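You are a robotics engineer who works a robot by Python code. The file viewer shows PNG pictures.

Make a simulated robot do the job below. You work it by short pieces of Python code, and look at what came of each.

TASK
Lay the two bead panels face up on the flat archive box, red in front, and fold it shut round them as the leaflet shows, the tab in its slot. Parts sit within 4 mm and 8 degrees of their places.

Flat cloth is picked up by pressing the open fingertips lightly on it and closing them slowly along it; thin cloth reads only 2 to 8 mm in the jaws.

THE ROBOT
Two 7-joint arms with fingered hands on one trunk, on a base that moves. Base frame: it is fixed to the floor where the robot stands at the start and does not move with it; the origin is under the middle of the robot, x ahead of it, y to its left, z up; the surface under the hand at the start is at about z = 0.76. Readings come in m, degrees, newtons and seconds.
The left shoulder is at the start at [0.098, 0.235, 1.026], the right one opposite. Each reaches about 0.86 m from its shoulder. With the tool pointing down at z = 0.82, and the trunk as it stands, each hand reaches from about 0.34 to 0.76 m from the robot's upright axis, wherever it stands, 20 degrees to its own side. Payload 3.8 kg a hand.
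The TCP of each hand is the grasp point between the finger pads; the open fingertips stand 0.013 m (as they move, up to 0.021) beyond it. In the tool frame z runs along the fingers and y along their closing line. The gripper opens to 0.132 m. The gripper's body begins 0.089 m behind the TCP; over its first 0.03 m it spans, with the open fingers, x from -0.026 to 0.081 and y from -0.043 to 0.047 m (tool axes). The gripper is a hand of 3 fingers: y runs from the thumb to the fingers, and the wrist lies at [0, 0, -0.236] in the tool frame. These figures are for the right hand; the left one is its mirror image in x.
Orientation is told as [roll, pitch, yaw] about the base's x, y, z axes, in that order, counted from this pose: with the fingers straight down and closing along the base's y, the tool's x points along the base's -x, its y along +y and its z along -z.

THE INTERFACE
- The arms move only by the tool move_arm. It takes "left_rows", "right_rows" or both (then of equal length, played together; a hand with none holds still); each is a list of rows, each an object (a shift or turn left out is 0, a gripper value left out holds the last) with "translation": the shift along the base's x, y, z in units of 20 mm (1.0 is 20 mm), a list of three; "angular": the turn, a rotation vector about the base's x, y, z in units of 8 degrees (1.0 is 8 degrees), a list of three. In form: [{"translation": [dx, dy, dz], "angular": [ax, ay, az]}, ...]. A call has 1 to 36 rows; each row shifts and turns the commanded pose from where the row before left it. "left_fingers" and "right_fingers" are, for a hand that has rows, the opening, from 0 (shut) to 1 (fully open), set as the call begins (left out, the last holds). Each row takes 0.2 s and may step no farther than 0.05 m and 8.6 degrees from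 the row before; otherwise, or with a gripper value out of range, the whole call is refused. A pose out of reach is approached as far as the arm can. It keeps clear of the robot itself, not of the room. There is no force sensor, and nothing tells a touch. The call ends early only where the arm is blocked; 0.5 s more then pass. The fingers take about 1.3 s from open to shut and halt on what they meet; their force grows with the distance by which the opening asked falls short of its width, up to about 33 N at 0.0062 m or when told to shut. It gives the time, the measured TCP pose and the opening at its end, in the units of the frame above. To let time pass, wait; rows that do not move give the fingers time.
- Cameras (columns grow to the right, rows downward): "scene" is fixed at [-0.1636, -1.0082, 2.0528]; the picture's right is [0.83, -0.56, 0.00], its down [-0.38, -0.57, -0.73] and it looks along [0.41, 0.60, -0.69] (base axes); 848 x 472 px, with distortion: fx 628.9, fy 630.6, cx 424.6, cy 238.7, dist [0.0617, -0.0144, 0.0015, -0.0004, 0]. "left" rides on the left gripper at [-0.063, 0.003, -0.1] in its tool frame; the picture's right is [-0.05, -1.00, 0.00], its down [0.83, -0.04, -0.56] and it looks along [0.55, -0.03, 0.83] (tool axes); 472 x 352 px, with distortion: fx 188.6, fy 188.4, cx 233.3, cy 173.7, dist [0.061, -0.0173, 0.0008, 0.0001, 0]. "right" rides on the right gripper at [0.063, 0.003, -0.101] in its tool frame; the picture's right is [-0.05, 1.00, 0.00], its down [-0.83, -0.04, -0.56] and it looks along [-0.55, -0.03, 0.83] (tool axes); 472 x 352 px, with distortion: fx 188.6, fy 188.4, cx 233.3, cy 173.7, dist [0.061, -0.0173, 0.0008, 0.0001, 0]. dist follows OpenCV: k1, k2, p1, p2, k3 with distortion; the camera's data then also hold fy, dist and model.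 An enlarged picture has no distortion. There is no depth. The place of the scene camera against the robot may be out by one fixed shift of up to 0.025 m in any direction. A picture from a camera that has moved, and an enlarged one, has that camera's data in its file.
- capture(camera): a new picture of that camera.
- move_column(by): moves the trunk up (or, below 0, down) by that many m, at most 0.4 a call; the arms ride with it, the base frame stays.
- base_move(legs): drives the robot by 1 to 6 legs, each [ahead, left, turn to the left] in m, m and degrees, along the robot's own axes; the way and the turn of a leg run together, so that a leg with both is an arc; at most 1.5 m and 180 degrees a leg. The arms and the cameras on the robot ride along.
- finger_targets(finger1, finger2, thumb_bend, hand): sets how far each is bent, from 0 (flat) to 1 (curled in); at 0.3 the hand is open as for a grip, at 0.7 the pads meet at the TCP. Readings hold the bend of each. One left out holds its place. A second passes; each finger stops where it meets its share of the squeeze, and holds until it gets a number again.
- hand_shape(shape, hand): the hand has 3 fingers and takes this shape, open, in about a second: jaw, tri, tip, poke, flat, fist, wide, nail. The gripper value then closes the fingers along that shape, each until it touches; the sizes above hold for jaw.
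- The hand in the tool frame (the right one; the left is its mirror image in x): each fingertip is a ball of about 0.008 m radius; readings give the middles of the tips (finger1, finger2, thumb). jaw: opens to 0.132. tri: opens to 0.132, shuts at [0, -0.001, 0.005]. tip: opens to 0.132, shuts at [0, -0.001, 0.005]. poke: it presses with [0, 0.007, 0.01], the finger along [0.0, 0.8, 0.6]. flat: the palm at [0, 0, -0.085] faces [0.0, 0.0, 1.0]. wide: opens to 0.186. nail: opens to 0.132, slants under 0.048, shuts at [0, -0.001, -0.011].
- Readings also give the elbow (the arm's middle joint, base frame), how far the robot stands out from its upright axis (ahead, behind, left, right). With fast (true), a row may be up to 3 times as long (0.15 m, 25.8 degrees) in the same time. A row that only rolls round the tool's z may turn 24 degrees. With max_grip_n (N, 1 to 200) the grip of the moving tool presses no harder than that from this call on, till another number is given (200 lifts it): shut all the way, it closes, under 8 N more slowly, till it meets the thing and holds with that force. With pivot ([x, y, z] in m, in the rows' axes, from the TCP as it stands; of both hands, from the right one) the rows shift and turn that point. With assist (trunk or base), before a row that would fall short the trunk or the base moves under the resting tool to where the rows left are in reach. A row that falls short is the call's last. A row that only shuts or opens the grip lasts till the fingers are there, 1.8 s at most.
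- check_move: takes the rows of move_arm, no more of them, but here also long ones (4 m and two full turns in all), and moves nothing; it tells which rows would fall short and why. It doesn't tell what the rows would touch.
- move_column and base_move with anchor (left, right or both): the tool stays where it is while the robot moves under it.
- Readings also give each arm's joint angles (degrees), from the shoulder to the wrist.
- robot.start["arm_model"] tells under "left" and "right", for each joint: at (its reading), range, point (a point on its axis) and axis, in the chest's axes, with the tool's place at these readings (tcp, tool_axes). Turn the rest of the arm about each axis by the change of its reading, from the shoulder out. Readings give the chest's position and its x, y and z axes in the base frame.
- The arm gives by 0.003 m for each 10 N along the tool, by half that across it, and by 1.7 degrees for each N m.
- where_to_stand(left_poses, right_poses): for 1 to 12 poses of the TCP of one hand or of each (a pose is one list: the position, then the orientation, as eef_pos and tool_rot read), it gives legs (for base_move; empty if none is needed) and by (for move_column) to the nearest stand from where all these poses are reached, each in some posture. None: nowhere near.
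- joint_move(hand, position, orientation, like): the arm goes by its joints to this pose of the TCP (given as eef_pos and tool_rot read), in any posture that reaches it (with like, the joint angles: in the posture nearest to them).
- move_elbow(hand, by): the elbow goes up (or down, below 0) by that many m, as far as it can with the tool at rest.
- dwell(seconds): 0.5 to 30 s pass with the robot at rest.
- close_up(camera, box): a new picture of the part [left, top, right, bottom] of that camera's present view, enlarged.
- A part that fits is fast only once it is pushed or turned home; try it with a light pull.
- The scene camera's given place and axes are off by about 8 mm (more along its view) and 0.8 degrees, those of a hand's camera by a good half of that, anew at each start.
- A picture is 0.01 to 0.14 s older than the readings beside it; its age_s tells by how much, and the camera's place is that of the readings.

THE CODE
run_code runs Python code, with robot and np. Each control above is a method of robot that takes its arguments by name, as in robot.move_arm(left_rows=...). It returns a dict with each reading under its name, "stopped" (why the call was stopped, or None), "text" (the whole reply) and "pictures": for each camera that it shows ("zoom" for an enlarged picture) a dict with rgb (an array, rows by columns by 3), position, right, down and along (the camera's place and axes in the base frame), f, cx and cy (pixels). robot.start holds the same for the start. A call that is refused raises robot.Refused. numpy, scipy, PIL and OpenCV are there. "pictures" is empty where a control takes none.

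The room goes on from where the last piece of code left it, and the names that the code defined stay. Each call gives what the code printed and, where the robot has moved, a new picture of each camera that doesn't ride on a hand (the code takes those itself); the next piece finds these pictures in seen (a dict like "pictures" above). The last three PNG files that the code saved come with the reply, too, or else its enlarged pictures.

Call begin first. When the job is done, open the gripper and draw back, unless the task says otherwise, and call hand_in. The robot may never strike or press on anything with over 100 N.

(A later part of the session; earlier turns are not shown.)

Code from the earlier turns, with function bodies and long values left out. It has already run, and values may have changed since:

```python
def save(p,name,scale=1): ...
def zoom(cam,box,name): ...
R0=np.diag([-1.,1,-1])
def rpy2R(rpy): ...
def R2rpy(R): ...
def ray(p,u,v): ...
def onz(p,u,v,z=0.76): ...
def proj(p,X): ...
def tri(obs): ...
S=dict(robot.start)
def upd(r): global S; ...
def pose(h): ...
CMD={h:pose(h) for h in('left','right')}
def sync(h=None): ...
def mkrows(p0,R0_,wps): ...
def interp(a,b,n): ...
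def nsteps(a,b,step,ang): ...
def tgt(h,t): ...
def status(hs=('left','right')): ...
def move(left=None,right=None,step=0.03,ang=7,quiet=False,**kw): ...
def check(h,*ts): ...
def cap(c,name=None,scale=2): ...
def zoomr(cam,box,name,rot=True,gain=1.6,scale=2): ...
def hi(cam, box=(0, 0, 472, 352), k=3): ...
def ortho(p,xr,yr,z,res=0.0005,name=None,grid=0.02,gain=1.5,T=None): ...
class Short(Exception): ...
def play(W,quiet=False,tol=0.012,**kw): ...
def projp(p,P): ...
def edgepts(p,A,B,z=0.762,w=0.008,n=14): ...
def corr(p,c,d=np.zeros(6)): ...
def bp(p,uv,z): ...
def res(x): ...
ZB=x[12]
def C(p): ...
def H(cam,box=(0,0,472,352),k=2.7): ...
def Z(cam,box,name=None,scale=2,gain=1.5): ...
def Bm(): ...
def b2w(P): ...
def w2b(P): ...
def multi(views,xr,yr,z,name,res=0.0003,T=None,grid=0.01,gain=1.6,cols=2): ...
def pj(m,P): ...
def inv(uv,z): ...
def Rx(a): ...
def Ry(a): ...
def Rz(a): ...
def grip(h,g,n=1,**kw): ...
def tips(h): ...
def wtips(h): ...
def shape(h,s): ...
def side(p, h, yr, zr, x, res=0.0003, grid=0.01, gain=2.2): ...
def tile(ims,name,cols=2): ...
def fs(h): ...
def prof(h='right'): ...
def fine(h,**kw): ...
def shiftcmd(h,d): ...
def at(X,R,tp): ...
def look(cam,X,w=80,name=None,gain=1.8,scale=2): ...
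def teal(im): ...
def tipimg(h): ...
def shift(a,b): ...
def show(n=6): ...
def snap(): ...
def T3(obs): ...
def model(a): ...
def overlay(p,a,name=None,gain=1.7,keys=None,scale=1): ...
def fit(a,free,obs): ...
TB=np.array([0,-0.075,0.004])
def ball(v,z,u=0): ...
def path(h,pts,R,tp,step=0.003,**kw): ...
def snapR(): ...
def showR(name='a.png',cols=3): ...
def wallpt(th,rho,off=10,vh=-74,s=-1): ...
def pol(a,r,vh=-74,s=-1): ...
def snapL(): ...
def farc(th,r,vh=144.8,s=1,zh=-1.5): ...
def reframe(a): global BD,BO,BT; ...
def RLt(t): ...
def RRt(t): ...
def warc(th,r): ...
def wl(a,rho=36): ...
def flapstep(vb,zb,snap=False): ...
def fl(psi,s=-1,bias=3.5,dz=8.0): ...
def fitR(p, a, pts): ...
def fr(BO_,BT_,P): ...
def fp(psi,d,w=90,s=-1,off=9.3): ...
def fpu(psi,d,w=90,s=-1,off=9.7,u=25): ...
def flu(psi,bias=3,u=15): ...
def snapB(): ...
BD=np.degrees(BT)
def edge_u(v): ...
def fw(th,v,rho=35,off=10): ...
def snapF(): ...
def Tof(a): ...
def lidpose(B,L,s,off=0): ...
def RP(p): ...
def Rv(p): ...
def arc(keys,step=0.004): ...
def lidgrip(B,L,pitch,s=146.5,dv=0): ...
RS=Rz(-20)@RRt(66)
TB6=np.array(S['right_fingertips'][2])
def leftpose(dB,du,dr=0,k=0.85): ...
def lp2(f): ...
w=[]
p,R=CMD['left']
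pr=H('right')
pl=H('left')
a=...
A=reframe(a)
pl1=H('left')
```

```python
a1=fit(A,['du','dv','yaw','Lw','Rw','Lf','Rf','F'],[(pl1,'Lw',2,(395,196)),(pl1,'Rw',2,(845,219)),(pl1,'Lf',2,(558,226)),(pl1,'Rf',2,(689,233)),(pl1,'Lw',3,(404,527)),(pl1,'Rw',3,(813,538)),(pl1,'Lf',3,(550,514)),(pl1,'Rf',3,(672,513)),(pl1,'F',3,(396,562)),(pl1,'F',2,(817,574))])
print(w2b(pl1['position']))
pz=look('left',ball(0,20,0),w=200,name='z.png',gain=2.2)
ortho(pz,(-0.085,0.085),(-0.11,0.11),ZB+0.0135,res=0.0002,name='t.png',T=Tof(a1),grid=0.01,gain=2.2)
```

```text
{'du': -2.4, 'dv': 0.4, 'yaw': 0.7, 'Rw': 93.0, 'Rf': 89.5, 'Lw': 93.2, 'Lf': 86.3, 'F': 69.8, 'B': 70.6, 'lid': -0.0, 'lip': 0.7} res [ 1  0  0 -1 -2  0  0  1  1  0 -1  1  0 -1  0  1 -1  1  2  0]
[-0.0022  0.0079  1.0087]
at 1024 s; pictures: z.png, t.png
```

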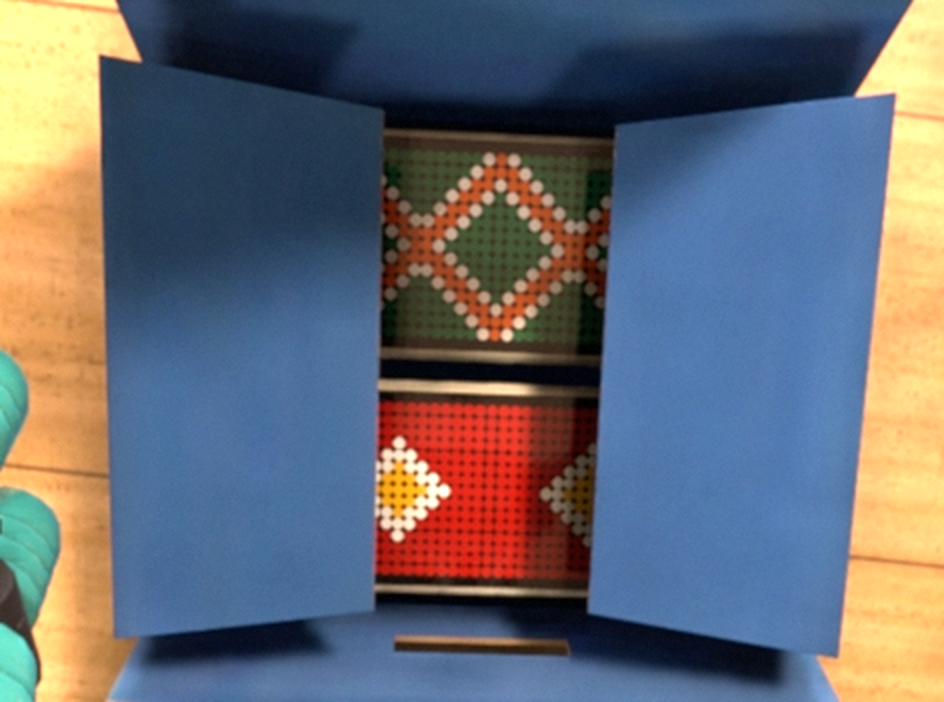

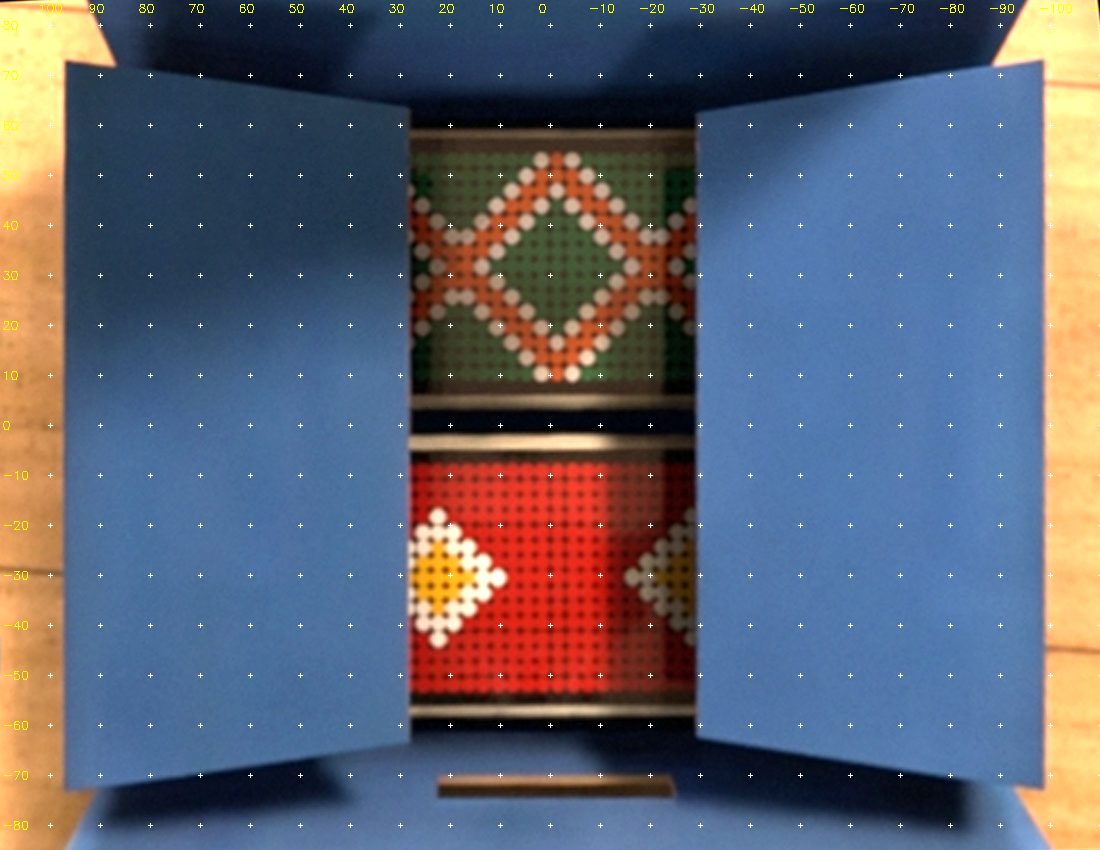

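```python
A=reframe(dict(a1,du=a1['du']*0.5,dv=0.2)); RV=Rz(BD)@R0
move(left=(ball(230,170,-20),RP(10)))
al=np.radians(22)
RC=Rz(BD)@np.array([[0,1,0],[np.sin(al),0,np.cos(al)],[np.cos(al),0,-np.sin(al)]])
print(RC.T@RC, np.linalg.det(RC))
t1=(ball(-200,130,0),RRt(68)); t2=(ball(-190,110,2),RC); t3=(ball(-125,42,2),RC); t4=(ball(-76,25,2),RC)
check('right',t1,t2,t3,t4)
```

```text
frame [0.43   0.0803] 10.477361067454899 moved [ 8.3234 10.9903] 4.199999999999997
left [0.3687 0.3034 0.9321] [ 0.  -9.9 10.2] err mm [0.2 0.6 1.9] deg [-0.   0.1 -0.3] gap 0.1319 q [130  92 -83 112 -79  89 -31]
[[ 1.  0. -0.]
 [ 0.  1.  0.]
 [-0.  0.  1.]] 1.0
every row is in reach
right fingertips at the last pose, as now bent (base frame): [[0.518, 0.027, 0.795], [0.52, 0.019, 0.772], [0.373, -0.005, 0.783]]
at 1026 s; pictures: scene
```

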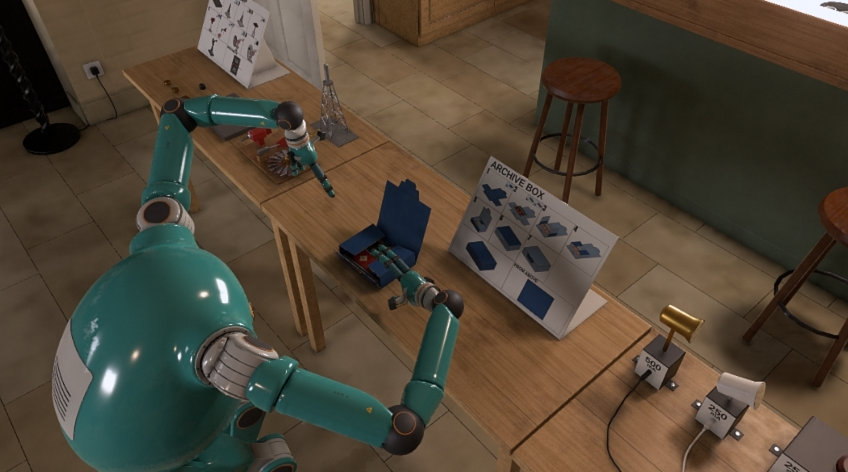

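```python
move(right=(ball(-190,130,-15),RRt(68)))
move(right=(ball(-180,120,-10),RC))
shape('right','wide')
move(right=(ball(-125,46,2),RC),step=0.015)
print(S['right_elbow'],np.round(w2b(wtips('right'))*1000-[0,0,760.2],1).tolist())
pr=H('right'); overlay(pr,A,'r.png')
ps=look('scene',ball(-100,40,0),w=200,name='s.png',gain=1.8)
```

```text
right [ 0.4502 -0.1092  0.8887] [68.  -0.2 10.8] err mm [ 0.4  0.1 -1.5] deg [ 0.  -0.2  0.3] gap 0.132 q [ 85  56 -36  69 133 -82 -76]
right [ 0.4547 -0.0992  0.8797] [  0.9  68.4 -78.7] err mm [ 1.8 -0.7 -0.5] deg [ 0.5 -0.3 -0. ] gap 0.132 q [ 91  60 -51  69 144 -76   8]
right [ 0.4552 -0.0446  0.8051] [  1.2  68.4 -78.3] err mm [ 0.5 -2.3 -1.1] deg [ 0.5 -0.4  0.1] gap 0.1855 q [ 88  51 -54  65 141 -70   3]
[0.2262, -0.3852, 0.9229] [[103.8, -133.8, 61.3], [103.7, -143.7, 39.3], [-99.6, -141.1, 50.1]]
at 1033 s; pictures: scene, r.png, s.png
```

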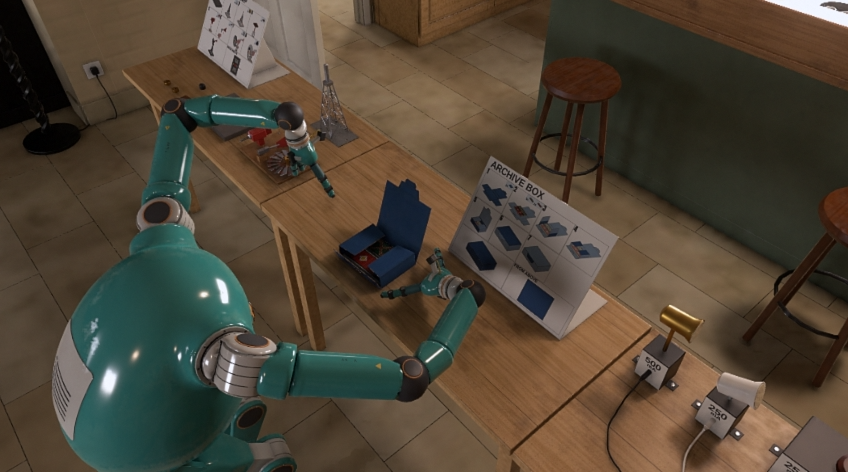

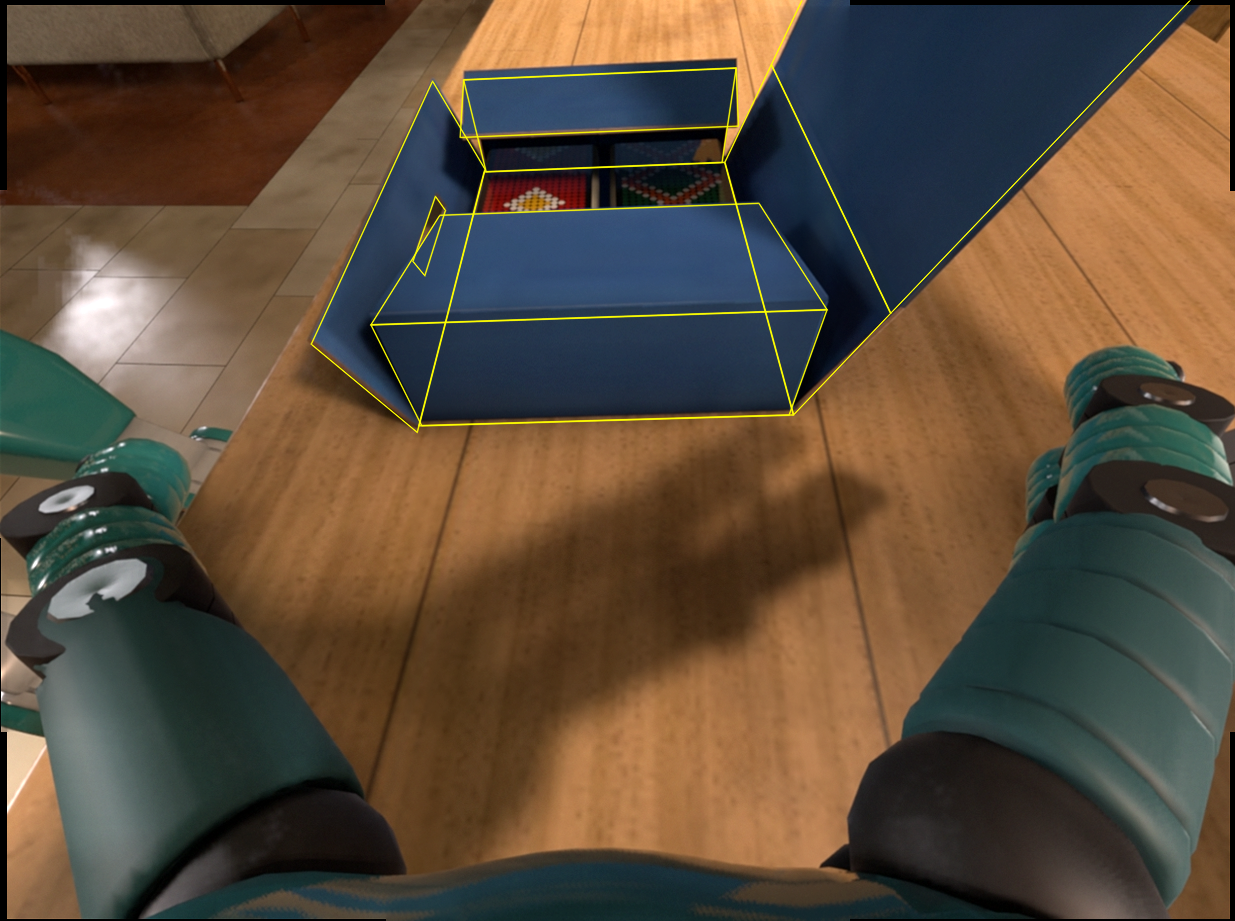

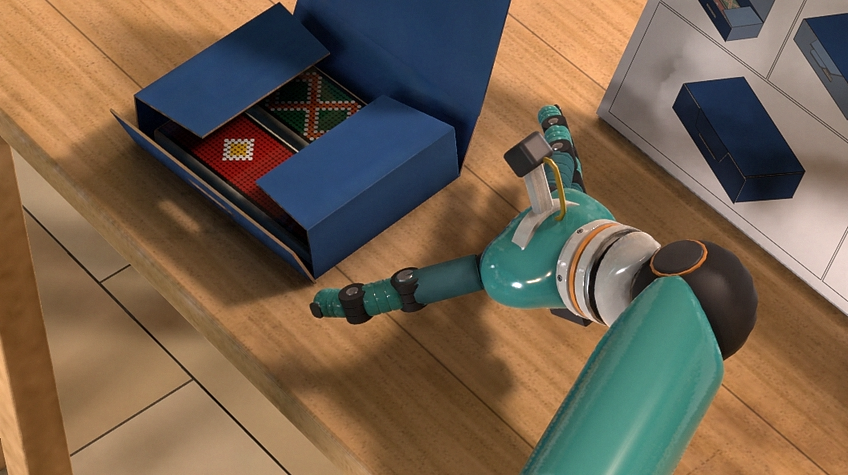

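```python
move(right=(ball(-100,30,2),RC),step=0.008)
move(right=(ball(-76,26.5,2),RC),step=0.005)
print(np.round(w2b(wtips('right'))*1000-[0,0,760.2],1).tolist())
ps=look('scene',ball(-100,40,0),w=200,name='s0.png',gain=1.8)
grip('right',0.64,10,max_grip_n=7)
print(S['right_finger_gap'],S['right_bend'],np.round(w2b(wtips('right'))*1000-[0,0,760.2],1).tolist())
upd(robot.dwell(seconds=2))
print(S['right_finger_gap'],S['right_bend'],np.round(w2b(wtips('right'))*1000-[0,0,760.2],1).tolist())
pr=H('right'); overlay(pr,dict(A,F=90,B=90),'r.png')
ps=look('scene',ball(-30,70,0),w=220,name='s.png',gain=1.8)
```

```text
right [ 0.4509 -0.0195  0.7889] [  1.2  68.4 -78.3] err mm [ 0.8 -1.8 -1.3] deg [ 0.5 -0.4  0.1] gap 0.1855 q [ 87  48 -54  65 139 -67   3]
right [0.4473 0.0035 0.7853] [  1.2  68.4 -78.3] err mm [ 1.5 -2.4 -1.4] deg [ 0.5 -0.4  0.1] gap 0.1855 q [ 88  46 -55  66 138 -64   5]
[[104.8, -85.1, 41.5], [104.6, -95.0, 19.5], [-98.6, -92.4, 30.3]]
0.1294 [0.32, 0.34, 0.29] [[72.9, -67.5, 33.6], [69.4, -77.6, 11.1], [-77.7, -77.8, 23.5]]
0.1278 [0.33, 0.34, 0.3] [[71.6, -67.9, 33.4], [69.0, -77.7, 11.2], [-77.4, -77.5, 23.3]]
at 1040 s; pictures: scene, s0.png, r.png, s.png
```

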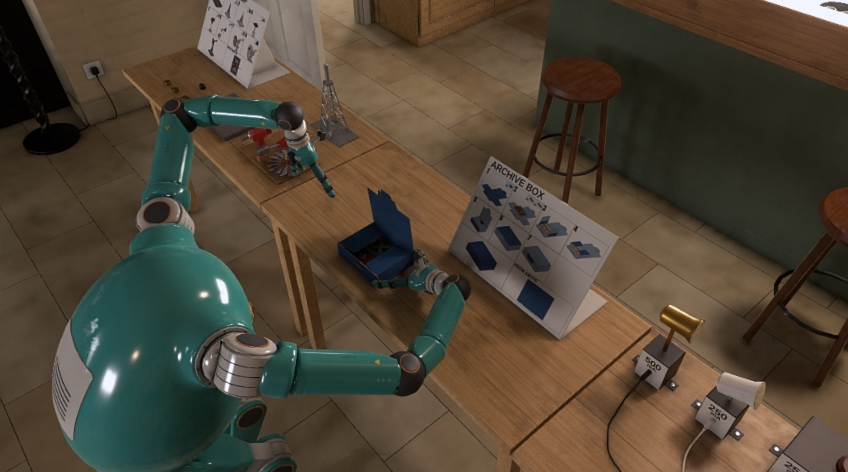

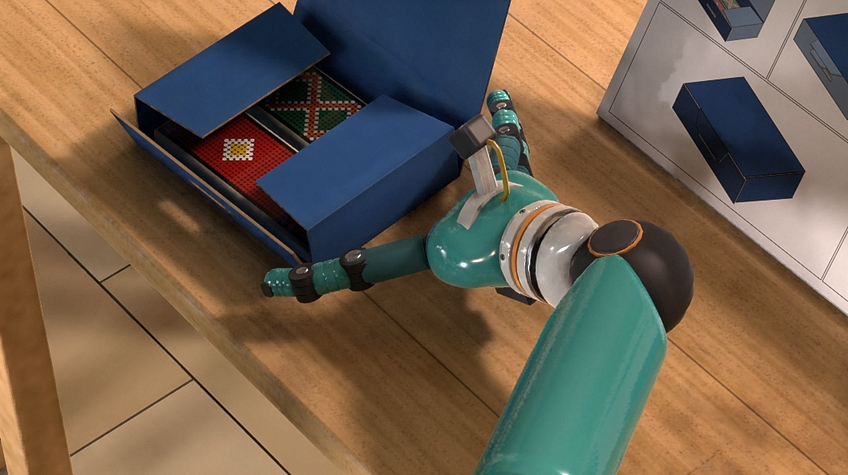

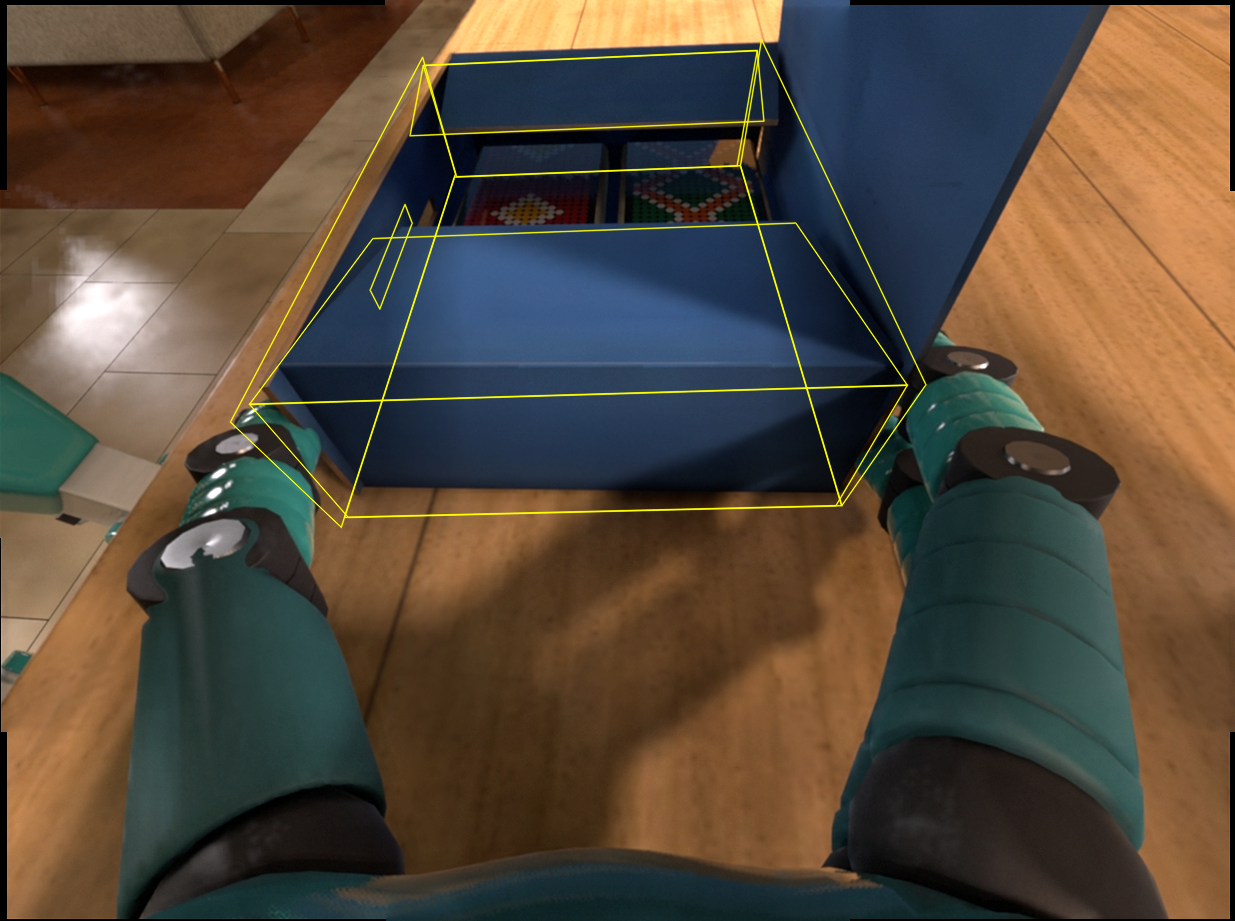

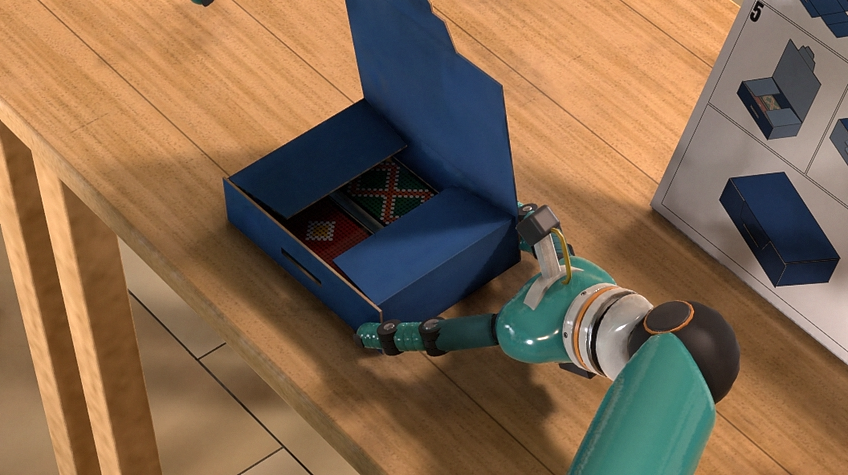

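```python
a=fit(dict(A,F=90,B=90),['du','dv','yaw','Rw','Lw','Rf','Lf'],[(pr,'Rw',0,(357,487)),(pr,'Rw',1,(843,492)),(pr,'Rw',3,(285,368)),(pr,'Rw',2,(888,367)),(pr,'Rf',3,(402,227)),(pr,'Rf',2,(797,222)),(pr,'Lw',3,(451,56)),(pr,'Lw',2,(776,44)),(pr,'Lf',2,(777,122))])
upd(robot.dwell(seconds=10))
print(S['right_finger_gap'],S['right_bend'],np.round(w2b(wtips('right'))*1000-[0,0,760.2],1).tolist())
pr=H('right'); overlay(pr,a,'r.png')
ps=look('scene',ball(-80,25,-65),w=60,name='s.png',gain=1.8)
```

```text
{'du': 4.5, 'dv': 5.5, 'yaw': -2.5, 'Rw': 98.2, 'Rf': 87.9, 'Lw': 90.9, 'Lf': 91.1, 'F': 90, 'B': 90, 'lid': -0.0, 'lip': 0.7} res [ 2  3 -8  4 -7 -8 11 -6 -1  0  2  1 -2 -2  0  1  0  0]
0.1278 [0.33, 0.34, 0.3] [[71.8, -68.2, 33.4], [69.2, -78.0, 11.2], [-77.2, -77.2, 23.3]]
at 1050 s; pictures: scene, r.png, s.png
```

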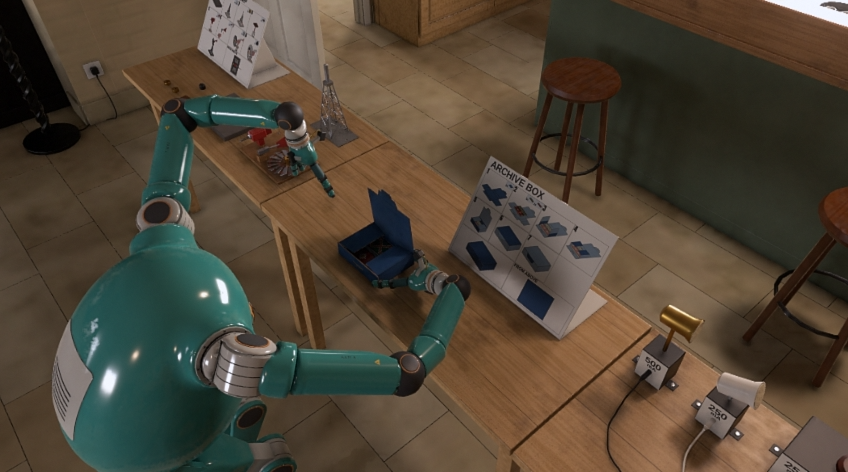

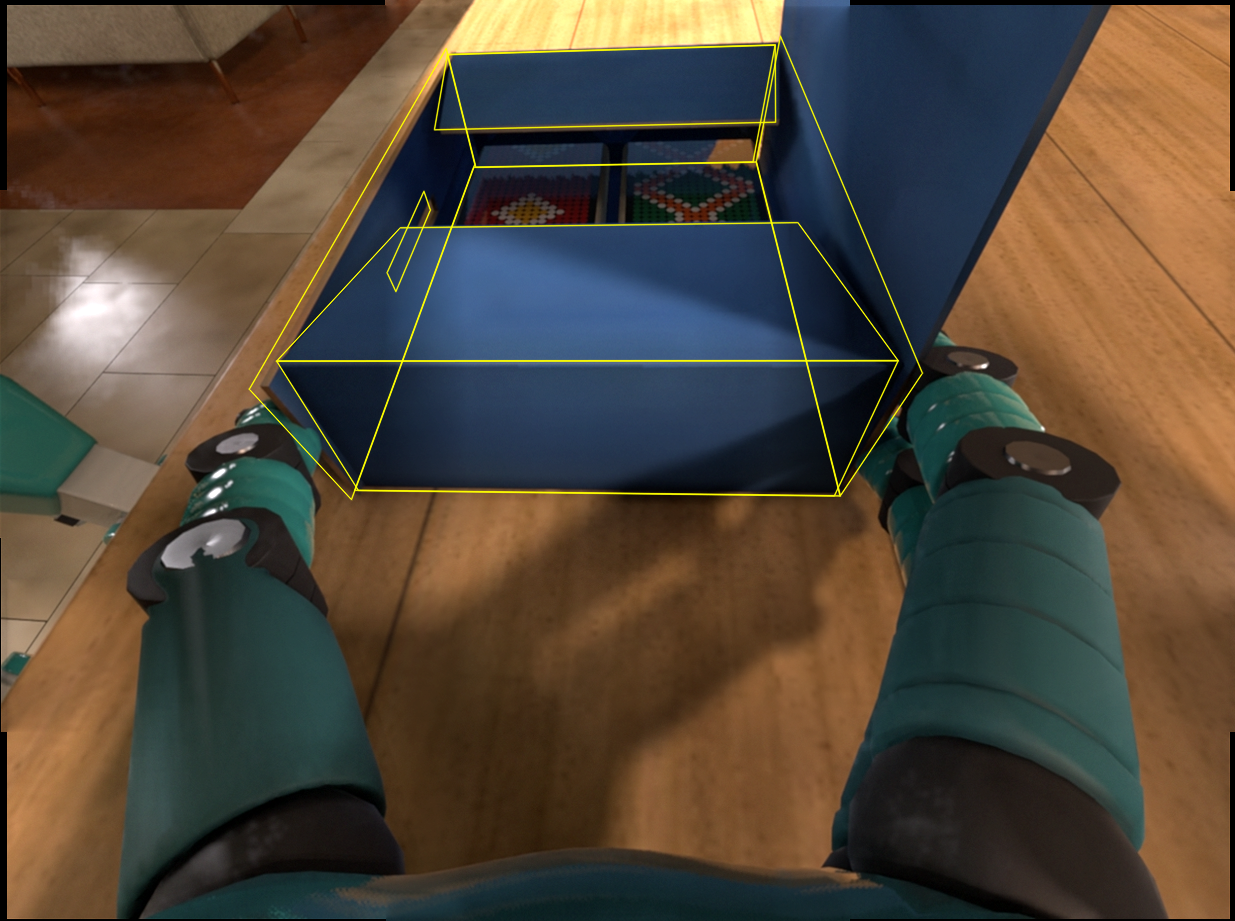

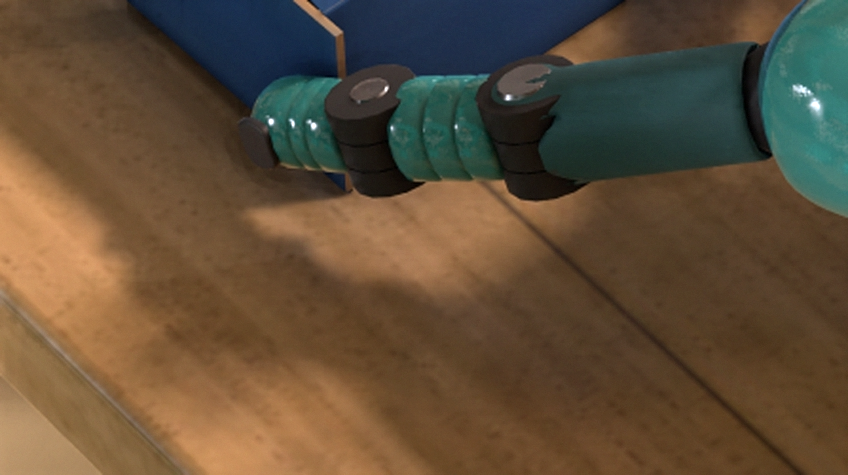

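```python
A=reframe(dict(a,Rw=96,Rf=89,F=92,B=91)); RV=Rz(BD)@R0
RY=Rz(BD+90)@R0
check('left',(ball(100,170,-75),Rz(BD+45)@R0),at(ball(0,120,-5),RY,TB),at(ball(0,38,-5),RY,TB))
move(left=(ball(100,170,-75),Rz(BD+45)@R0))
move(left=at(ball(3,110,-5),RY,TB))
move(left=at(ball(3,60,-5),RY,TB),step=0.015)
pl=H('left'); overlay(pl,A,'l.png')
pr=H('right'); overlay(pr,A,'r.png')
```

```text
frame [0.4334 0.0865] 7.977361067454898 moved [11.7482 17.2169] 1.699999999999996
every row is in reach
left fingertips at the last pose, as now bent (base frame): [[0.279, 0.077, 0.798], [0.282, 0.053, 0.799], [0.428, 0.086, 0.799]]
left [0.3448 0.1759 0.932 ] [ 0.2 -0.1 53. ] err mm [-0.4  0.8  1.8] deg [0.2 0.1 0. ] gap 0.1319 q [135  73 -84 108 -69  92  27]
left [0.3524 0.0795 0.8745] [ 0.2  0.  98.1] err mm [-1.4  1.1  0.3] deg [-0.   0.2  0.1] gap 0.1319 q [136  57 -92 103 -71  82  81]
left [0.3528 0.0802 0.8251] [ 0.2  0.  98. ] err mm [-1.   1.8  0.9] deg [-0.   0.2  0. ] gap 0.1319 q [131  56 -94 105 -76  77  82]
at 1055 s; pictures: scene, l.png, r.png
```

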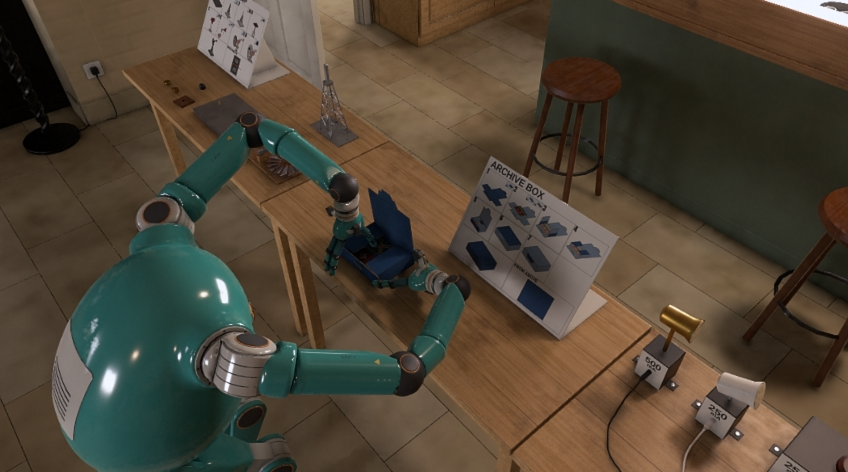

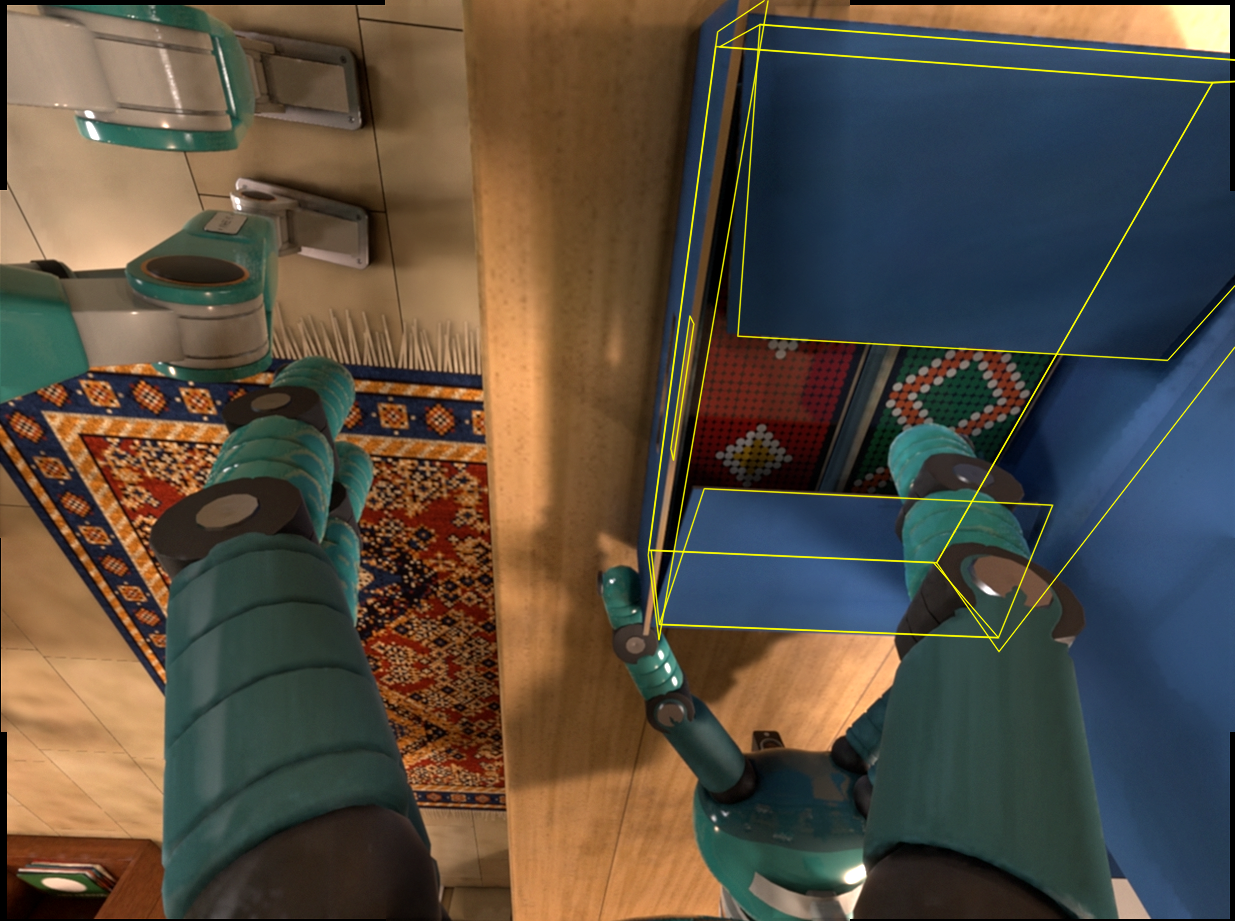

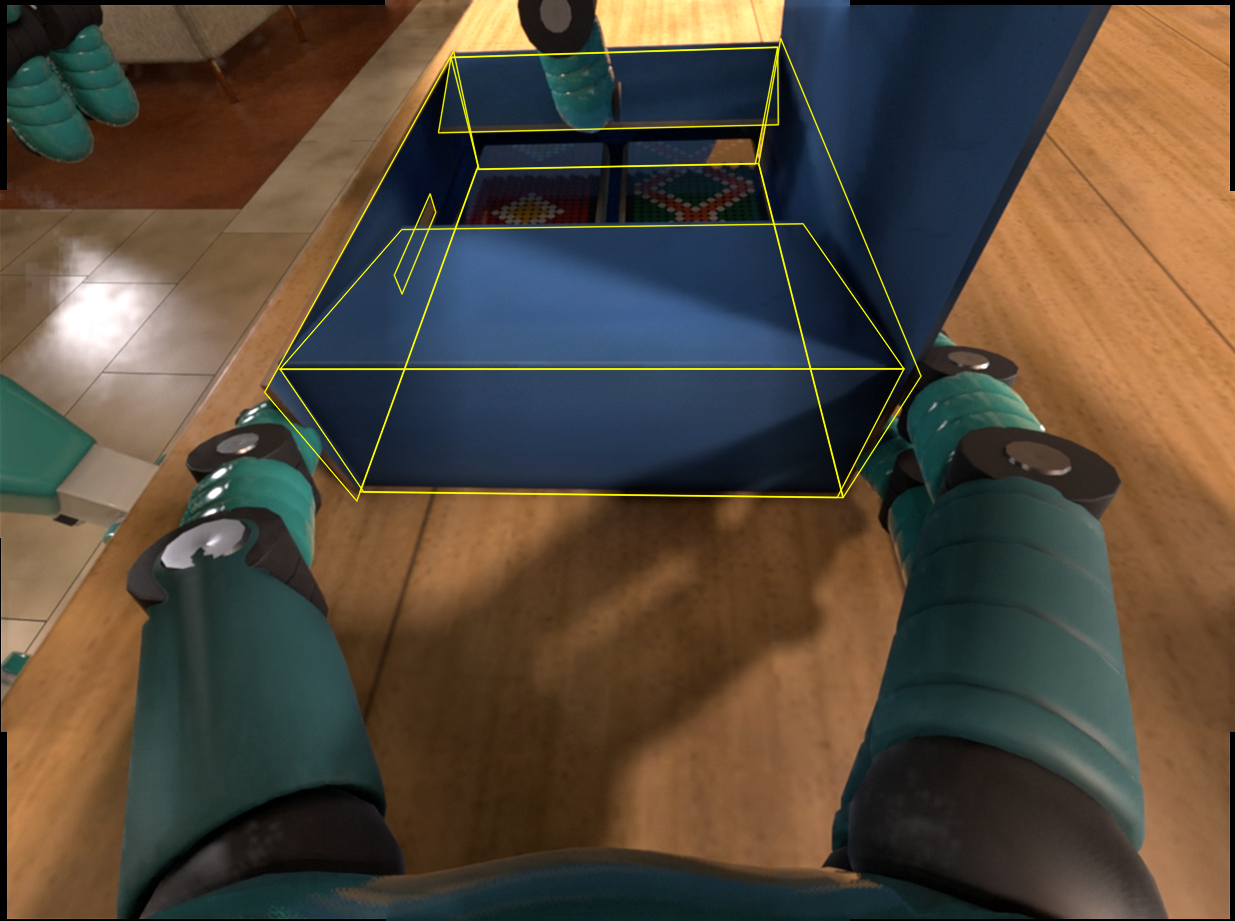

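```python
path('left',[ball(0,37,-5),ball(-13,37,-5)],RY,TB,step=0.005)
path('left',[ball(-21.5,37,-5)],RY,TB,step=0.0015)
print(np.round(w2b(wtips('left'))*1000-[0,0,760.2],1).tolist())
pr=H('right'); overlay(pr,dict(A,Rw=90),'r0.png')
path('left',[ball(-5,37,-5)],RY,TB,step=0.003)
pr=H('right'); overlay(pr,dict(A,Rw=90),'r.png')
```

```text
left [0.3557 0.0627 0.8024] [ 0.2  0.  98.1] err mm [-0.3  0.2  1.2] deg [-0.   0.2  0.1] gap 0.1319 q [130  52 -95 103 -78  74  84]
left [0.3568 0.0539 0.8036] [ 0.2  0.  98.3] err mm [-0.4 -0.2  2.4] deg [-0.   0.2  0.3] gap 0.131 q [130  51 -95 102 -78  74  84]
[[-154.4, -9.7, 38.6], [-154.4, -34.5, 38.5], [-5.2, -21.5, 38.8]]
left [0.3538 0.0697 0.8025] [ 0.2  0.  98. ] err mm [-1.1 -0.8  1.3] deg [-0.   0.2  0. ] gap 0.1321 q [130  54 -95 104 -78  74  83]
at 1060 s; pictures: scene, r0.png, r.png
```

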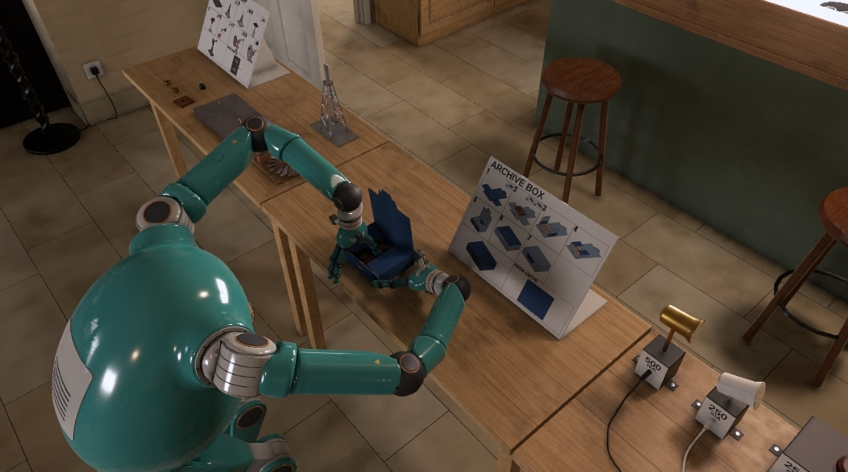

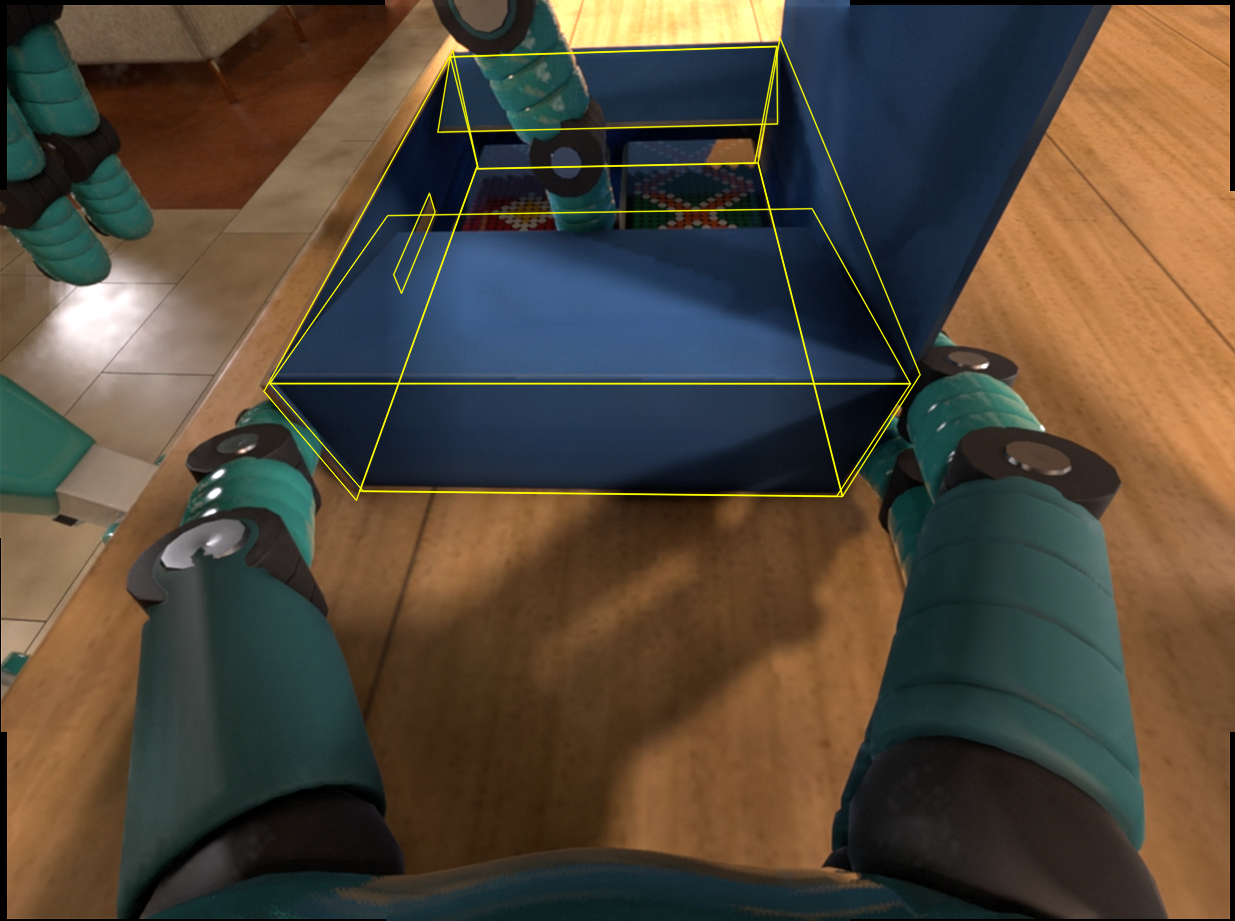

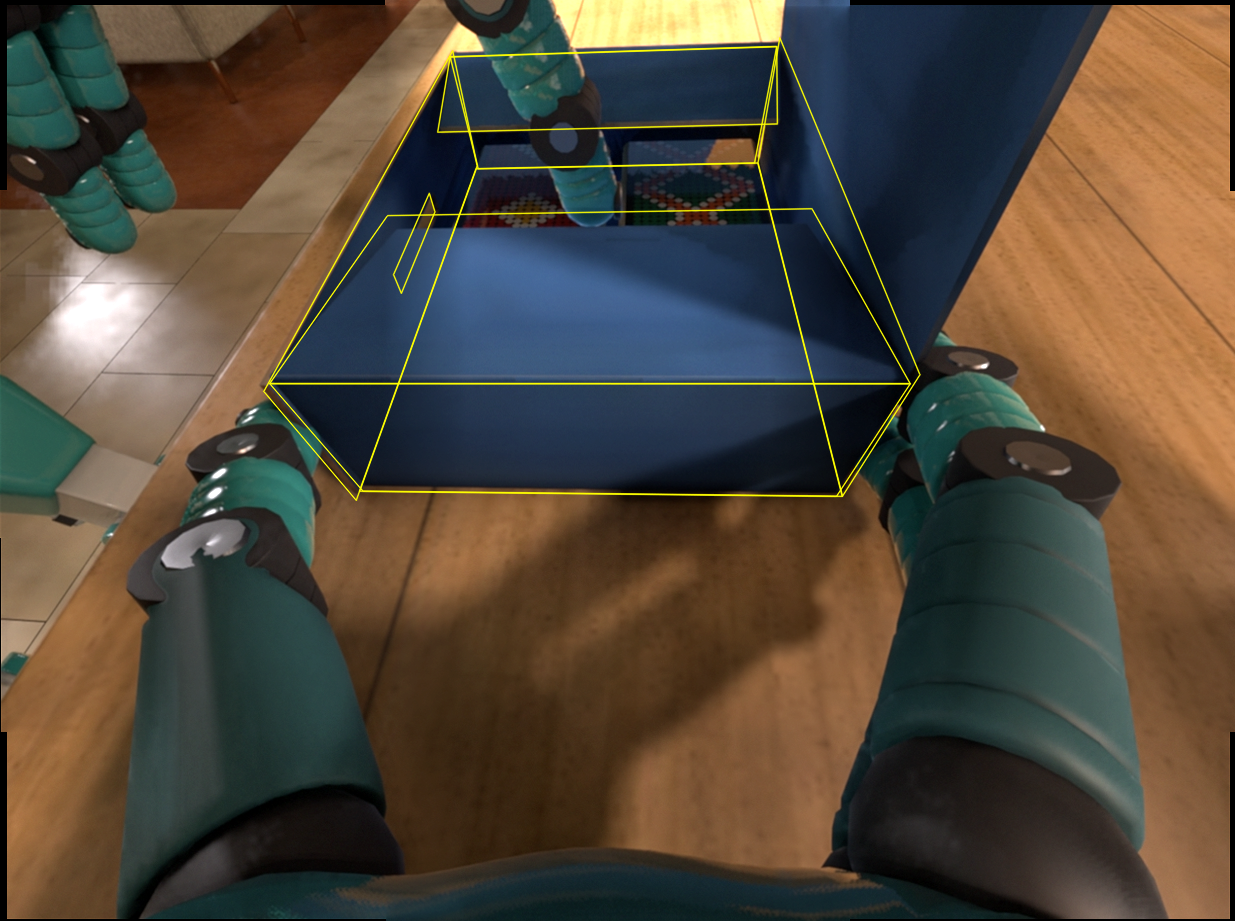

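```python
A.update(Rw=90.7,Rf=92)
path('left',[ball(0,90,-5)],RY,TB,step=0.015)
wp=[(ball(150,200,-70),Rz(BD+40)@R0),(ball(170,250,30),RV),(ball(6,255,105),RV),(ball(6,172,105),RV)]
r=check('left',*wp)
if 'every row' in r['text']:
    for t in wp: move(left=t)
    pl=H('left'); overlay(pl,A,'l.png')
    ps=look('scene',ball(0,130,60),w=240,name='s.png',gain=1.6)
```

```text
left [0.3543 0.0746 0.8552] [ 0.2  0.  98. ] err mm [ 0.1 -0.8  1. ] deg [-0.   0.2  0. ] gap 0.1321 q [134  56 -92 104 -73  80  81]
left hand would fall short: row 6, 7 (row 6: the arm is stretched; short by 0.012 m and 0.0 degrees; another posture of the arm reaches the last pose; with assist the robot looks for a place from which the rows are in reach)
left fingertips at the last pose, as now bent (base frame): [[0.537, 0.182, 0.928], [0.513, 0.179, 0.928], [0.546, 0.033, 0.928]]
at 1061 s; pictures: scene
```

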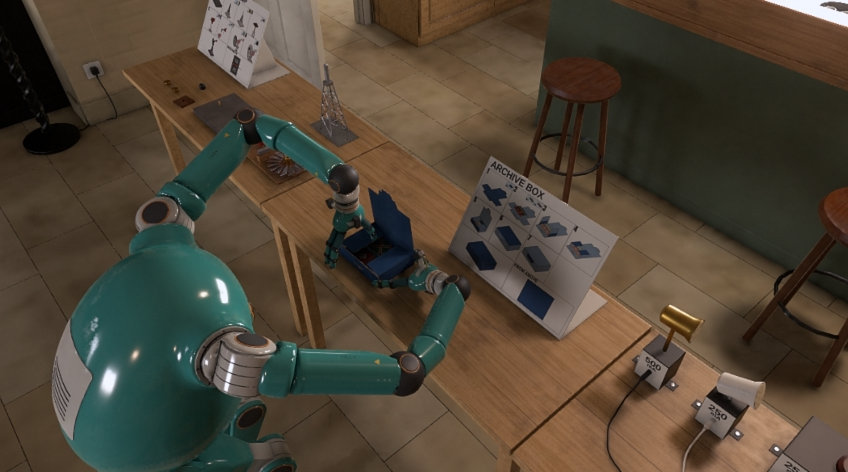

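```python
R10=RP(10)
wp=[(ball(40,160,-90),Rz(BD+45)@R0),(ball(4,208,-30),R10),(ball(4,208,100),R10),(ball(4,172,100),R10)]
r=check('left',*wp)
if 'every row' in r['text']:
    for t in wp: move(left=t,step=0.02)
    print(np.round(w2b(wtips('left'))*1000-[0,0,760.2],1).tolist())
    pl=H('left'); overlay(pl,A,'l.png')
    ps=look('scene',ball(0,130,60),w=240,name='s.png',gain=1.6)
```

```text
every row is in reach
left fingertips at the last pose, as now bent (base frame): [[0.533, 0.179, 0.93], [0.51, 0.176, 0.926], [0.543, 0.03, 0.928]]
left [0.3381 0.114  0.9206] [ 0.2  0.2 52.9] err mm [-0.6  0.4  0.4] deg [-0.   0.3 -0.1] gap 0.1321 q [136  64 -85 107 -69  89  34]
left [0.4031 0.0856 0.9697] [ 0.2 -9.8  8.2] err mm [-0.  -0.7  1.5] deg [0.2 0.2 0.3] gap 0.1321 q [139  57 -81  95 -77  94 -13]
left [0.5304 0.1059 0.9688] [ 0.2 -9.8  8.3] err mm [-1.5  1.5  0.6] deg [0.2 0.2 0.4] gap 0.1321 q [136  44 -82  56 -82  94 -39]
left [0.5305 0.1036 0.9325] [ 0.2 -9.8  8.1] err mm [-1.4 -0.8  0.3] deg [0.2 0.2 0.2] gap 0.1321 q [133  44 -83  61 -83  91 -37]
[[111.4, 77.4, 169.6], [87.0, 77.5, 165.3], [99.6, -72.0, 167.2]]
at 1068 s; pictures: scene, l.png, s.png
```

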